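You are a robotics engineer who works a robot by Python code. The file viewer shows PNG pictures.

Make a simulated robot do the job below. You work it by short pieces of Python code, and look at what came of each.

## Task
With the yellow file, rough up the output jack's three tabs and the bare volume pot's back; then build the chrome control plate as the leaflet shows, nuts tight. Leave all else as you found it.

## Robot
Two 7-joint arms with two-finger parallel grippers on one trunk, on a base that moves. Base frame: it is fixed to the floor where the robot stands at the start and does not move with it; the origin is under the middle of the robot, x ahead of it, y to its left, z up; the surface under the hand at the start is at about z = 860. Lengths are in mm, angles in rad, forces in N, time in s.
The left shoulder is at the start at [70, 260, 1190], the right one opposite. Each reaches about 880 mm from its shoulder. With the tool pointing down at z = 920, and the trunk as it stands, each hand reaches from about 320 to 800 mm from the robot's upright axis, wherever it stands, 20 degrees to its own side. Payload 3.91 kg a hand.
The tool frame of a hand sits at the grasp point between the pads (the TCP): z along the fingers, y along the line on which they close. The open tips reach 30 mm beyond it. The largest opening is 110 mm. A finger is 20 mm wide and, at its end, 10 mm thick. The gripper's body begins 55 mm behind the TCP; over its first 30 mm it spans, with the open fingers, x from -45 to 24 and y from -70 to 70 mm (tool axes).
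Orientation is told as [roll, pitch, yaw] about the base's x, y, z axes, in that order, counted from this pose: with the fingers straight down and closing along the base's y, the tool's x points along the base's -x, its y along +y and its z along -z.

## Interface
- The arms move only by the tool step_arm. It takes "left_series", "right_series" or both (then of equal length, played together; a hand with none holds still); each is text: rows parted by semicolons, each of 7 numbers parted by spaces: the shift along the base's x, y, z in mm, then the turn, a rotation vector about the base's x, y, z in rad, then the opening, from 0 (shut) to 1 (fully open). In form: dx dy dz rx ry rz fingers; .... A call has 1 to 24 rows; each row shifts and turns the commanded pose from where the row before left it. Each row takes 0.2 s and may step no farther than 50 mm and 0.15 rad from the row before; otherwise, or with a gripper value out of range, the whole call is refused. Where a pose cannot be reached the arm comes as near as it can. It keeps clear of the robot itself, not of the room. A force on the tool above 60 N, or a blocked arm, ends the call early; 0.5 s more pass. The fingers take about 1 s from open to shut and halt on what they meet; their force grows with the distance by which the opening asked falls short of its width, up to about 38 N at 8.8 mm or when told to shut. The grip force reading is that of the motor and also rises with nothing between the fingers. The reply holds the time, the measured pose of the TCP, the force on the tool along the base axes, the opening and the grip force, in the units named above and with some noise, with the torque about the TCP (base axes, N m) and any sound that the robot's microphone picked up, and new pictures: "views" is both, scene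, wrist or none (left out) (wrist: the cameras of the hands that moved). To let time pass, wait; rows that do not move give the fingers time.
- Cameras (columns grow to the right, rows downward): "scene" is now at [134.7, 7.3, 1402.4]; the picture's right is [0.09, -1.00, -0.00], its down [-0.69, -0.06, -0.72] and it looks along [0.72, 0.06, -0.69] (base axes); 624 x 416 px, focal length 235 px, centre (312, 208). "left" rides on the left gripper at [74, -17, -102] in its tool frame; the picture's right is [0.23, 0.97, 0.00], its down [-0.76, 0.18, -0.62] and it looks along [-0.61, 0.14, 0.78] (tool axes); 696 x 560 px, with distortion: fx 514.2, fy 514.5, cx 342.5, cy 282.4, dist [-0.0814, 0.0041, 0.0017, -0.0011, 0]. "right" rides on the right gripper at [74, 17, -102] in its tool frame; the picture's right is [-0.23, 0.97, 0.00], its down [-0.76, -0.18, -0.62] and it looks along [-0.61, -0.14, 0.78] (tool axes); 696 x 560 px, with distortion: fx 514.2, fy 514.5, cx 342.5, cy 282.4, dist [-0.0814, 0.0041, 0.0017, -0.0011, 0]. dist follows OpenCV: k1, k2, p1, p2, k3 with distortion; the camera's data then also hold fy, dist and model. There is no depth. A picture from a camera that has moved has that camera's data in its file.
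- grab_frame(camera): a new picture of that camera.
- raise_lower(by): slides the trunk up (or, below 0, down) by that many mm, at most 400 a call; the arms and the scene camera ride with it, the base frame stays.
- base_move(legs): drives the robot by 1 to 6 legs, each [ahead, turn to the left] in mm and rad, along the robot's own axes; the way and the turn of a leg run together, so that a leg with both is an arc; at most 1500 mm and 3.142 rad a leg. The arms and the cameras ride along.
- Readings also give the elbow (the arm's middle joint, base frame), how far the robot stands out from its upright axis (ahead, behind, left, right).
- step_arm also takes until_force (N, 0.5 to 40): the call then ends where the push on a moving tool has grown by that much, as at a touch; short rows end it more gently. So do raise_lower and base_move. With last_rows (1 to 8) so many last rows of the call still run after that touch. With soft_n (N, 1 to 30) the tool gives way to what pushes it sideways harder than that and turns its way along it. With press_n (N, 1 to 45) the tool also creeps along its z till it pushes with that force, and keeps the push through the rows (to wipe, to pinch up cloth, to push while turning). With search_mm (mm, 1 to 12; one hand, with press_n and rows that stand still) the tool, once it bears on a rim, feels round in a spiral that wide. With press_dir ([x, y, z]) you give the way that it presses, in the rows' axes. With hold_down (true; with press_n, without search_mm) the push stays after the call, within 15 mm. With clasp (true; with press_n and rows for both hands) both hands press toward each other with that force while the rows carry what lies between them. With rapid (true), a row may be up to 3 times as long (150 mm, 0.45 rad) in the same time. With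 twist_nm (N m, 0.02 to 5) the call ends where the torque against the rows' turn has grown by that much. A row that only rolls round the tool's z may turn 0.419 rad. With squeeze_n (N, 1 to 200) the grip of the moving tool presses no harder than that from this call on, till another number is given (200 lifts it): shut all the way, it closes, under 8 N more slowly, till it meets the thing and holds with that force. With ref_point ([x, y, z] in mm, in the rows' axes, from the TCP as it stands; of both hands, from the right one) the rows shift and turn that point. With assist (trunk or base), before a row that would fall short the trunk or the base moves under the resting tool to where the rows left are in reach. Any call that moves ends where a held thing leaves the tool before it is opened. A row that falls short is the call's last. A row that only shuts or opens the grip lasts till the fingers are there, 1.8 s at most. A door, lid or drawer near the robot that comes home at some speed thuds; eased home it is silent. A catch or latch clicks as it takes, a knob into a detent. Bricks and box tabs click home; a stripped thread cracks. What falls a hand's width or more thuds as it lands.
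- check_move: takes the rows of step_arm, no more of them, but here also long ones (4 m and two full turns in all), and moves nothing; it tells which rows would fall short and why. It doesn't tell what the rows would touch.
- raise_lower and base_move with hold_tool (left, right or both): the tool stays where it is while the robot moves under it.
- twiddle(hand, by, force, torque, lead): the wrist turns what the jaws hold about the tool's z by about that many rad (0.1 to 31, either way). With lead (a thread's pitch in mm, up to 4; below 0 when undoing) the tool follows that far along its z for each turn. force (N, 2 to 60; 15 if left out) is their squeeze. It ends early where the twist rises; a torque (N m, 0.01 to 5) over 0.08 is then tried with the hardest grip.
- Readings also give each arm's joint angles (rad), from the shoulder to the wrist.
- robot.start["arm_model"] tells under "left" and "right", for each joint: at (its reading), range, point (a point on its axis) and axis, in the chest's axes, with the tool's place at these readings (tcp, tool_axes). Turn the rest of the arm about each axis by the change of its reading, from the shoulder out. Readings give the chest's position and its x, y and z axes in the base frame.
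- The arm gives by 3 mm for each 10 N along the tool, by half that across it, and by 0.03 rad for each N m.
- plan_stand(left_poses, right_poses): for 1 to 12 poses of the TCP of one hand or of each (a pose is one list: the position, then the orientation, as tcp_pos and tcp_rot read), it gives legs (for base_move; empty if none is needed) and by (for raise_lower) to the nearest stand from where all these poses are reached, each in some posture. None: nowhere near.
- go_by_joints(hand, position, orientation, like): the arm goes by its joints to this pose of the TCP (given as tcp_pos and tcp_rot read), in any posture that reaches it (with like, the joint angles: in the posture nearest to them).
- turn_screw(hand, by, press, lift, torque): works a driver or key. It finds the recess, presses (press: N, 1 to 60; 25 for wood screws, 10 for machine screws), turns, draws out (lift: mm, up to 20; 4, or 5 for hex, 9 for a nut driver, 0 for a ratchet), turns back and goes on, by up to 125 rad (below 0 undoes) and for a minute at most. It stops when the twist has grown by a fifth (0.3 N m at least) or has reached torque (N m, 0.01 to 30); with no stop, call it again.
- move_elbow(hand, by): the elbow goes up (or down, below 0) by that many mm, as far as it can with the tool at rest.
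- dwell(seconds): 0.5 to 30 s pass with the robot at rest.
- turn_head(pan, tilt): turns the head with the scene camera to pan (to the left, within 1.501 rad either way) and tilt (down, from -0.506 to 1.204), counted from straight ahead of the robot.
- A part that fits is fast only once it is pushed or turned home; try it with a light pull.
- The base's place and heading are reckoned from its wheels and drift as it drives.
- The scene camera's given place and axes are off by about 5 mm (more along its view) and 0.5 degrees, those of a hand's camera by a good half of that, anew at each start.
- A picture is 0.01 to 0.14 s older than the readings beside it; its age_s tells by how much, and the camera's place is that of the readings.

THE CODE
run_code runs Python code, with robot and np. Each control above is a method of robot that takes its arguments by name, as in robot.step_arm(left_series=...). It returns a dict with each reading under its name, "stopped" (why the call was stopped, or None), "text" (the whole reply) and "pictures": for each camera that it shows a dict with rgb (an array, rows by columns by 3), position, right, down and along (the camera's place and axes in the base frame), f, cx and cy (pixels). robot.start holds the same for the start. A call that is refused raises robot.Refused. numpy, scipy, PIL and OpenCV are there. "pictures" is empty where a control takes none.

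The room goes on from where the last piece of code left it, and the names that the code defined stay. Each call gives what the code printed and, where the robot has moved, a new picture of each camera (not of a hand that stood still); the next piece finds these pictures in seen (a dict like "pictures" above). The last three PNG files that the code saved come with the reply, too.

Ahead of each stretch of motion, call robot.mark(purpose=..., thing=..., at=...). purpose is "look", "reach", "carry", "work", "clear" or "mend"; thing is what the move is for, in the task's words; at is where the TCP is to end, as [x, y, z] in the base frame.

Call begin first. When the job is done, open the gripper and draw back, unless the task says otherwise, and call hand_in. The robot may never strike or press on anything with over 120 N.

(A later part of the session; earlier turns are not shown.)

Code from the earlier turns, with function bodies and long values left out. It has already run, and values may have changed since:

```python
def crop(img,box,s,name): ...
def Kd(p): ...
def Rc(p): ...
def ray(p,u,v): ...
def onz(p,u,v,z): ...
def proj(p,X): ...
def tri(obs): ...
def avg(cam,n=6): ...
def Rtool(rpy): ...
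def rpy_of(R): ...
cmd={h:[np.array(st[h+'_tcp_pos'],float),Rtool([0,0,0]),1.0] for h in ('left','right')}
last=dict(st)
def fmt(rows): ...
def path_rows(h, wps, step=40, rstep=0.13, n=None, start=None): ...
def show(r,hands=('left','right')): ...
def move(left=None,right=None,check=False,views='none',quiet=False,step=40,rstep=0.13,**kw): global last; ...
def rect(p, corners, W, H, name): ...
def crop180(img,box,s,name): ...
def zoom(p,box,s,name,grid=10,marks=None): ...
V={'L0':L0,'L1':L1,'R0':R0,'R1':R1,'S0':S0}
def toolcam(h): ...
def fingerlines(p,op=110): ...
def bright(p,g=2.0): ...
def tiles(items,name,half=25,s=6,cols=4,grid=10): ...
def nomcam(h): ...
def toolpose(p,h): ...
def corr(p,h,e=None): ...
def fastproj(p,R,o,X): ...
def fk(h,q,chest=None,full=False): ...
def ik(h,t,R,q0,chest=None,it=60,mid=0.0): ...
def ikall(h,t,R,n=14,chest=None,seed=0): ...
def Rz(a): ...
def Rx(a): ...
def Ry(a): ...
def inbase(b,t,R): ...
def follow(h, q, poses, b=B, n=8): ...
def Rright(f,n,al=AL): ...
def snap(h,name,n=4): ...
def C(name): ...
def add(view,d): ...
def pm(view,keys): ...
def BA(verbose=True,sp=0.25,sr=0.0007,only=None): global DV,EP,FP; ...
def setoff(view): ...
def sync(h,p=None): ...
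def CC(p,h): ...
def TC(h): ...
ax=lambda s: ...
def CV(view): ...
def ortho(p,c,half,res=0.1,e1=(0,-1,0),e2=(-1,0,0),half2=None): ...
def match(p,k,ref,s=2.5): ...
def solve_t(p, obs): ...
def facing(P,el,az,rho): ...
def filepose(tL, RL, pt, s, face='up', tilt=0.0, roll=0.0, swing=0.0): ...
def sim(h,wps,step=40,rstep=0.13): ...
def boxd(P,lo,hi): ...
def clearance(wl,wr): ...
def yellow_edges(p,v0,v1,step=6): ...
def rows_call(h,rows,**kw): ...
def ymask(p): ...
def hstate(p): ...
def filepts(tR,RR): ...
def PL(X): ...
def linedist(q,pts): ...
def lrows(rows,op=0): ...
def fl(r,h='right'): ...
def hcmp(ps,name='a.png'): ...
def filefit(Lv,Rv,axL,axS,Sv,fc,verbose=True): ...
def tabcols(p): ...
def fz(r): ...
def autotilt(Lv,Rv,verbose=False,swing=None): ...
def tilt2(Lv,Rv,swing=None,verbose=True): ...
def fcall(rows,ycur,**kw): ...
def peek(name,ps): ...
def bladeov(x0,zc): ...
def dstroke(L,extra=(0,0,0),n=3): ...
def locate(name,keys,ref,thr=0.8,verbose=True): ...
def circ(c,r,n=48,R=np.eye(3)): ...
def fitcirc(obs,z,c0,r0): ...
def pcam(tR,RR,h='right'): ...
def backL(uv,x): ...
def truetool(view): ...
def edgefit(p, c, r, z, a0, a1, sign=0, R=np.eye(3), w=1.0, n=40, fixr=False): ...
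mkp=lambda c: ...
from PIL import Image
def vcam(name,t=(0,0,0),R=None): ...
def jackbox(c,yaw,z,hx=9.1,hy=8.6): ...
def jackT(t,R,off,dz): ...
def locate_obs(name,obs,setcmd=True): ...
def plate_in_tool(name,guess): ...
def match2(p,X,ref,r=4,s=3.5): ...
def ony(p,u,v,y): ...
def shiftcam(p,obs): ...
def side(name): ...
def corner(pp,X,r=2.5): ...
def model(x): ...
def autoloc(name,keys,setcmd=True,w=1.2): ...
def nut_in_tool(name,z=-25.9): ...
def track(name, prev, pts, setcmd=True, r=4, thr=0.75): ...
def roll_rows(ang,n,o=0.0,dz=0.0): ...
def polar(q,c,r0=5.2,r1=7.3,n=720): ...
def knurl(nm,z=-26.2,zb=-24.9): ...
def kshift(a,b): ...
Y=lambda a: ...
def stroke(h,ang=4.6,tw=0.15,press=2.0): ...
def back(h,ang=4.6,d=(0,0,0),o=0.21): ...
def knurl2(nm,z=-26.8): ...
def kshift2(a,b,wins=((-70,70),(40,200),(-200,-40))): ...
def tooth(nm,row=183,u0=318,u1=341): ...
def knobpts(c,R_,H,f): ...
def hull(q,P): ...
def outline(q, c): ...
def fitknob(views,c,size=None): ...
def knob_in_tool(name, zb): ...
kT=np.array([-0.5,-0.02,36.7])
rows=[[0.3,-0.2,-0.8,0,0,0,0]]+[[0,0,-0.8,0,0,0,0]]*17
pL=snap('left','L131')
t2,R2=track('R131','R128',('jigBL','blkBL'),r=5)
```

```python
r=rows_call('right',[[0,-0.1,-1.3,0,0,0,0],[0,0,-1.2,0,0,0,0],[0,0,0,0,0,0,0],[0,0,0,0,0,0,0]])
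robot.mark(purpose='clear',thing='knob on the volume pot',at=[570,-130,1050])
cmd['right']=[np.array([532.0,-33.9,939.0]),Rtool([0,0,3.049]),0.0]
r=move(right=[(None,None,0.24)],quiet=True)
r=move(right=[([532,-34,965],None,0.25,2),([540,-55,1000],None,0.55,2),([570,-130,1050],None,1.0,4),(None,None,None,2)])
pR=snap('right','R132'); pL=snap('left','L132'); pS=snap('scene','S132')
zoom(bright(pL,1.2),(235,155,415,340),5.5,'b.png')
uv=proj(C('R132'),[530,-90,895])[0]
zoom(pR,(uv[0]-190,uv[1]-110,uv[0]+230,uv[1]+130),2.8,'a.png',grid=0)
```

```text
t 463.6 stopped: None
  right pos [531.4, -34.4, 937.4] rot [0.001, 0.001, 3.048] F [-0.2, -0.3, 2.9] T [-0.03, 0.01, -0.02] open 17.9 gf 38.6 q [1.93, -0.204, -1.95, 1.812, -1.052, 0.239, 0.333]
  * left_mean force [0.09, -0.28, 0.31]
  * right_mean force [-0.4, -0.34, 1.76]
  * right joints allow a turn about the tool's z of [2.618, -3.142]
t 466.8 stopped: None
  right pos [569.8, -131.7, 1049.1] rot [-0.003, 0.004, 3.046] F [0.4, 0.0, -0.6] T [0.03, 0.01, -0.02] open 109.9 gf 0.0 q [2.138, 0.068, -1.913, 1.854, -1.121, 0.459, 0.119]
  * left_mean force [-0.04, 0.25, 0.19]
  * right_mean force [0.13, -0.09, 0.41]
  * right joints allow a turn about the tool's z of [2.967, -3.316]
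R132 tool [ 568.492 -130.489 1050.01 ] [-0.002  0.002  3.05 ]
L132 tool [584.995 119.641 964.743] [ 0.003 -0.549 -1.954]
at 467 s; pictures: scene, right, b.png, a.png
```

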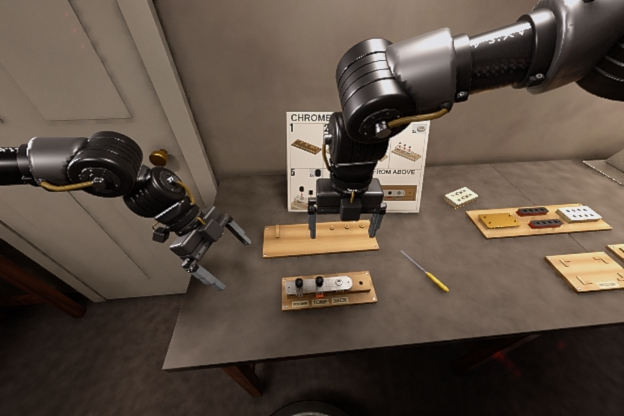

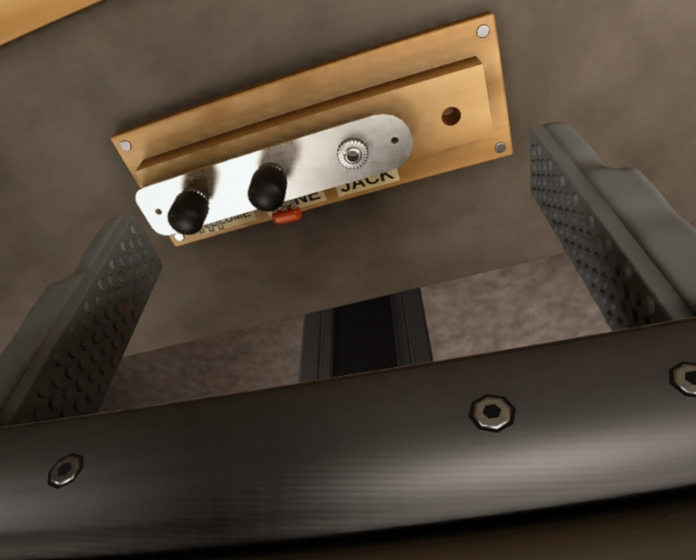

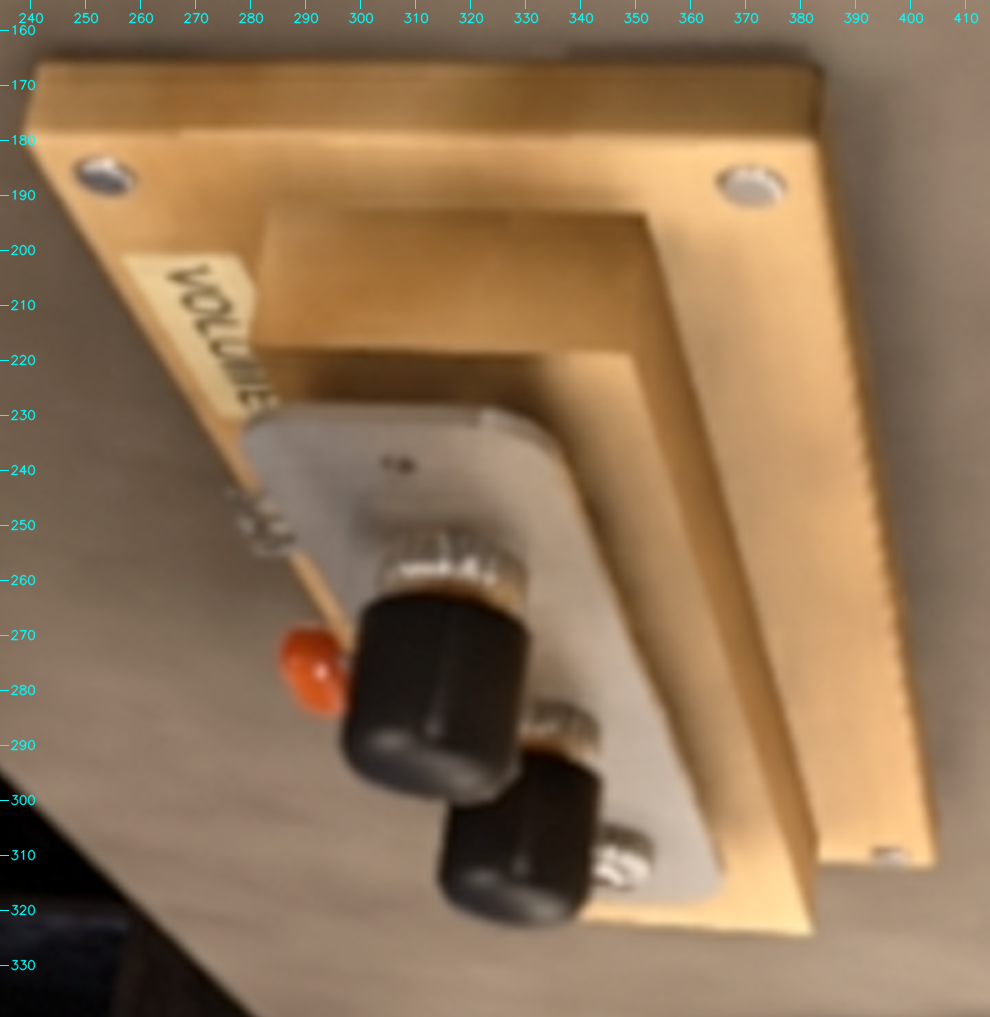

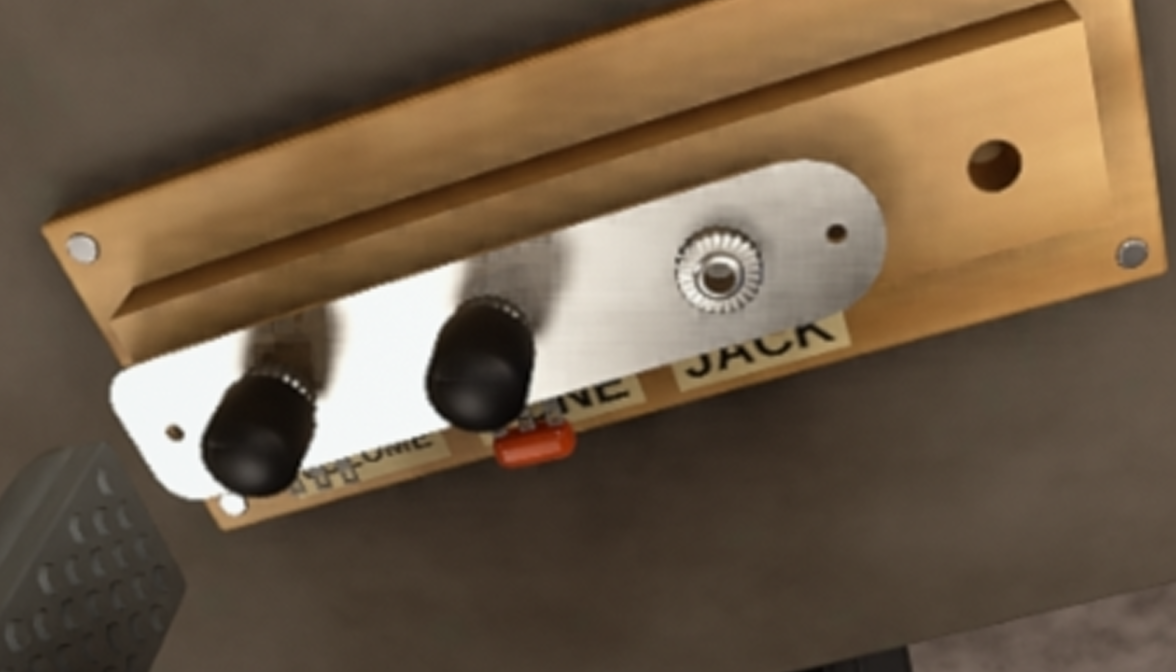

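```python
lf=zoom(V['R1'],(95,75,300,195),5,None,grid=0)[::-1,::-1]
q=C('R132'); top=ortho(q,[528,-100,896],118,res=0.23,half2=50)
w=min(lf.shape[1],top.shape[1]); Image.fromarray(np.vstack([lf[:,:w],top[:,:w]])).save('a.png')
Image.fromarray(np.vstack([zoom(V[n],(240,100,624,330),2.6,None,grid=0) for n in ('S6','S132')])).save('b.png')
print(last['left_opening'],last['right_opening'])
```

```text
109.6 109.9
at 467 s; pictures: a.png, b.png
```

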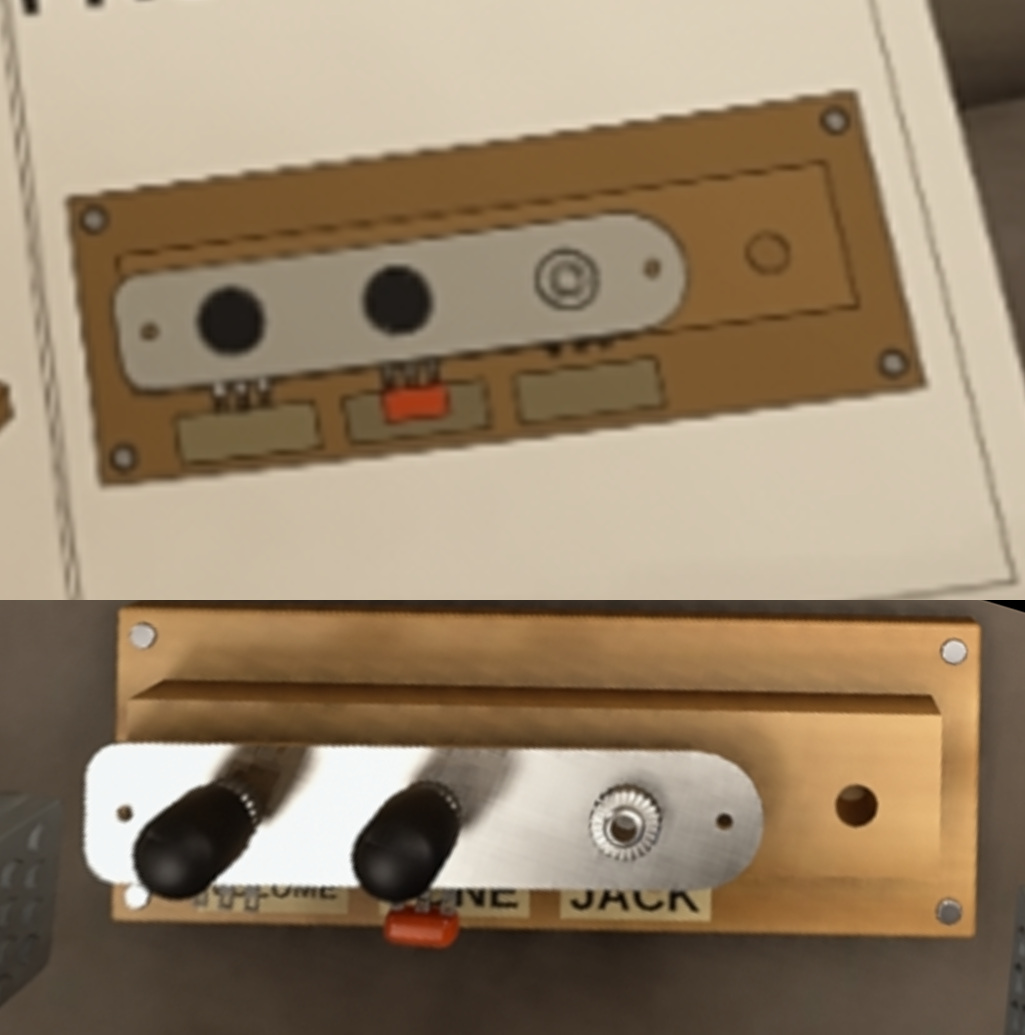

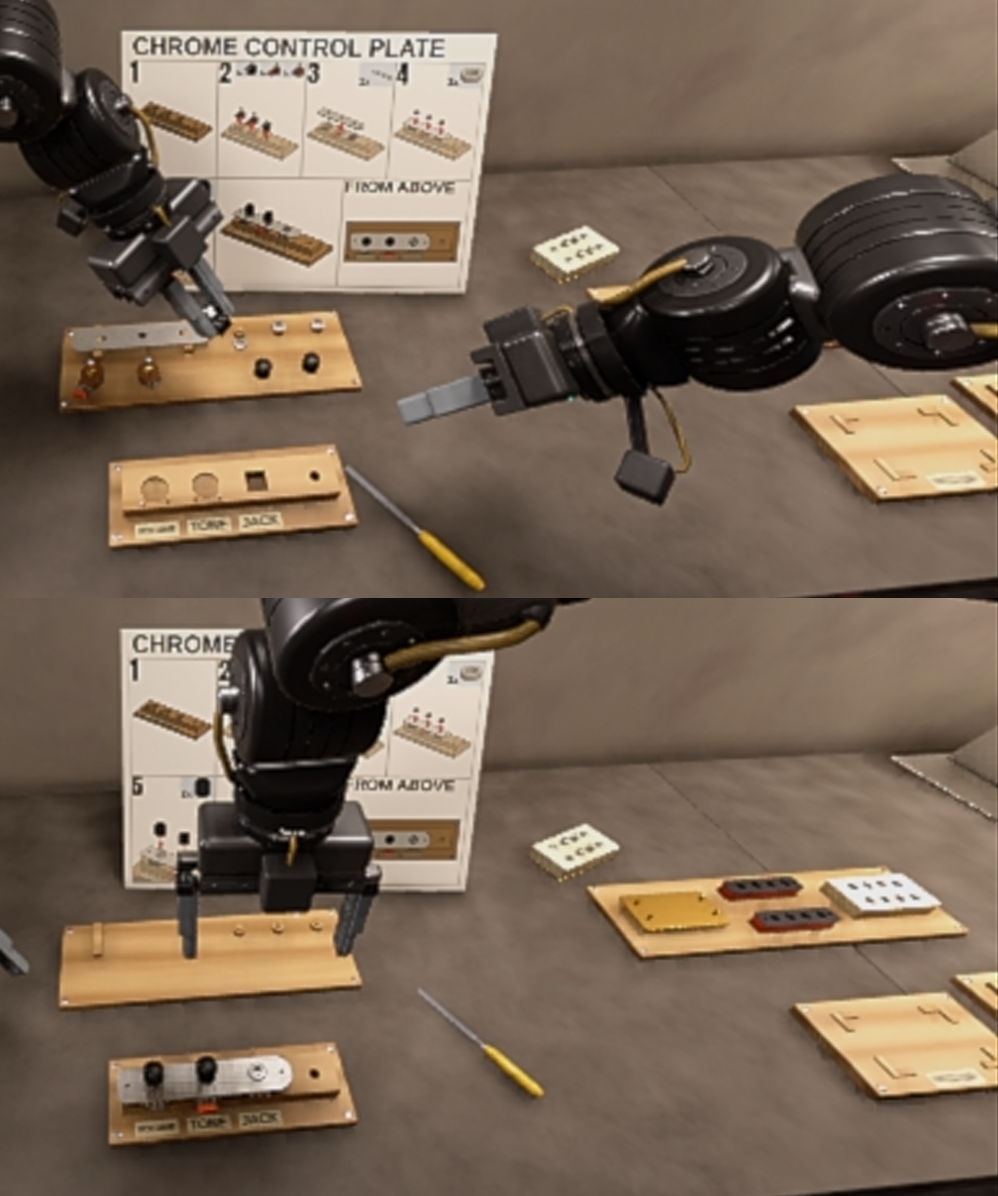

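Request:
hand_in()

```text
Handed in.
```

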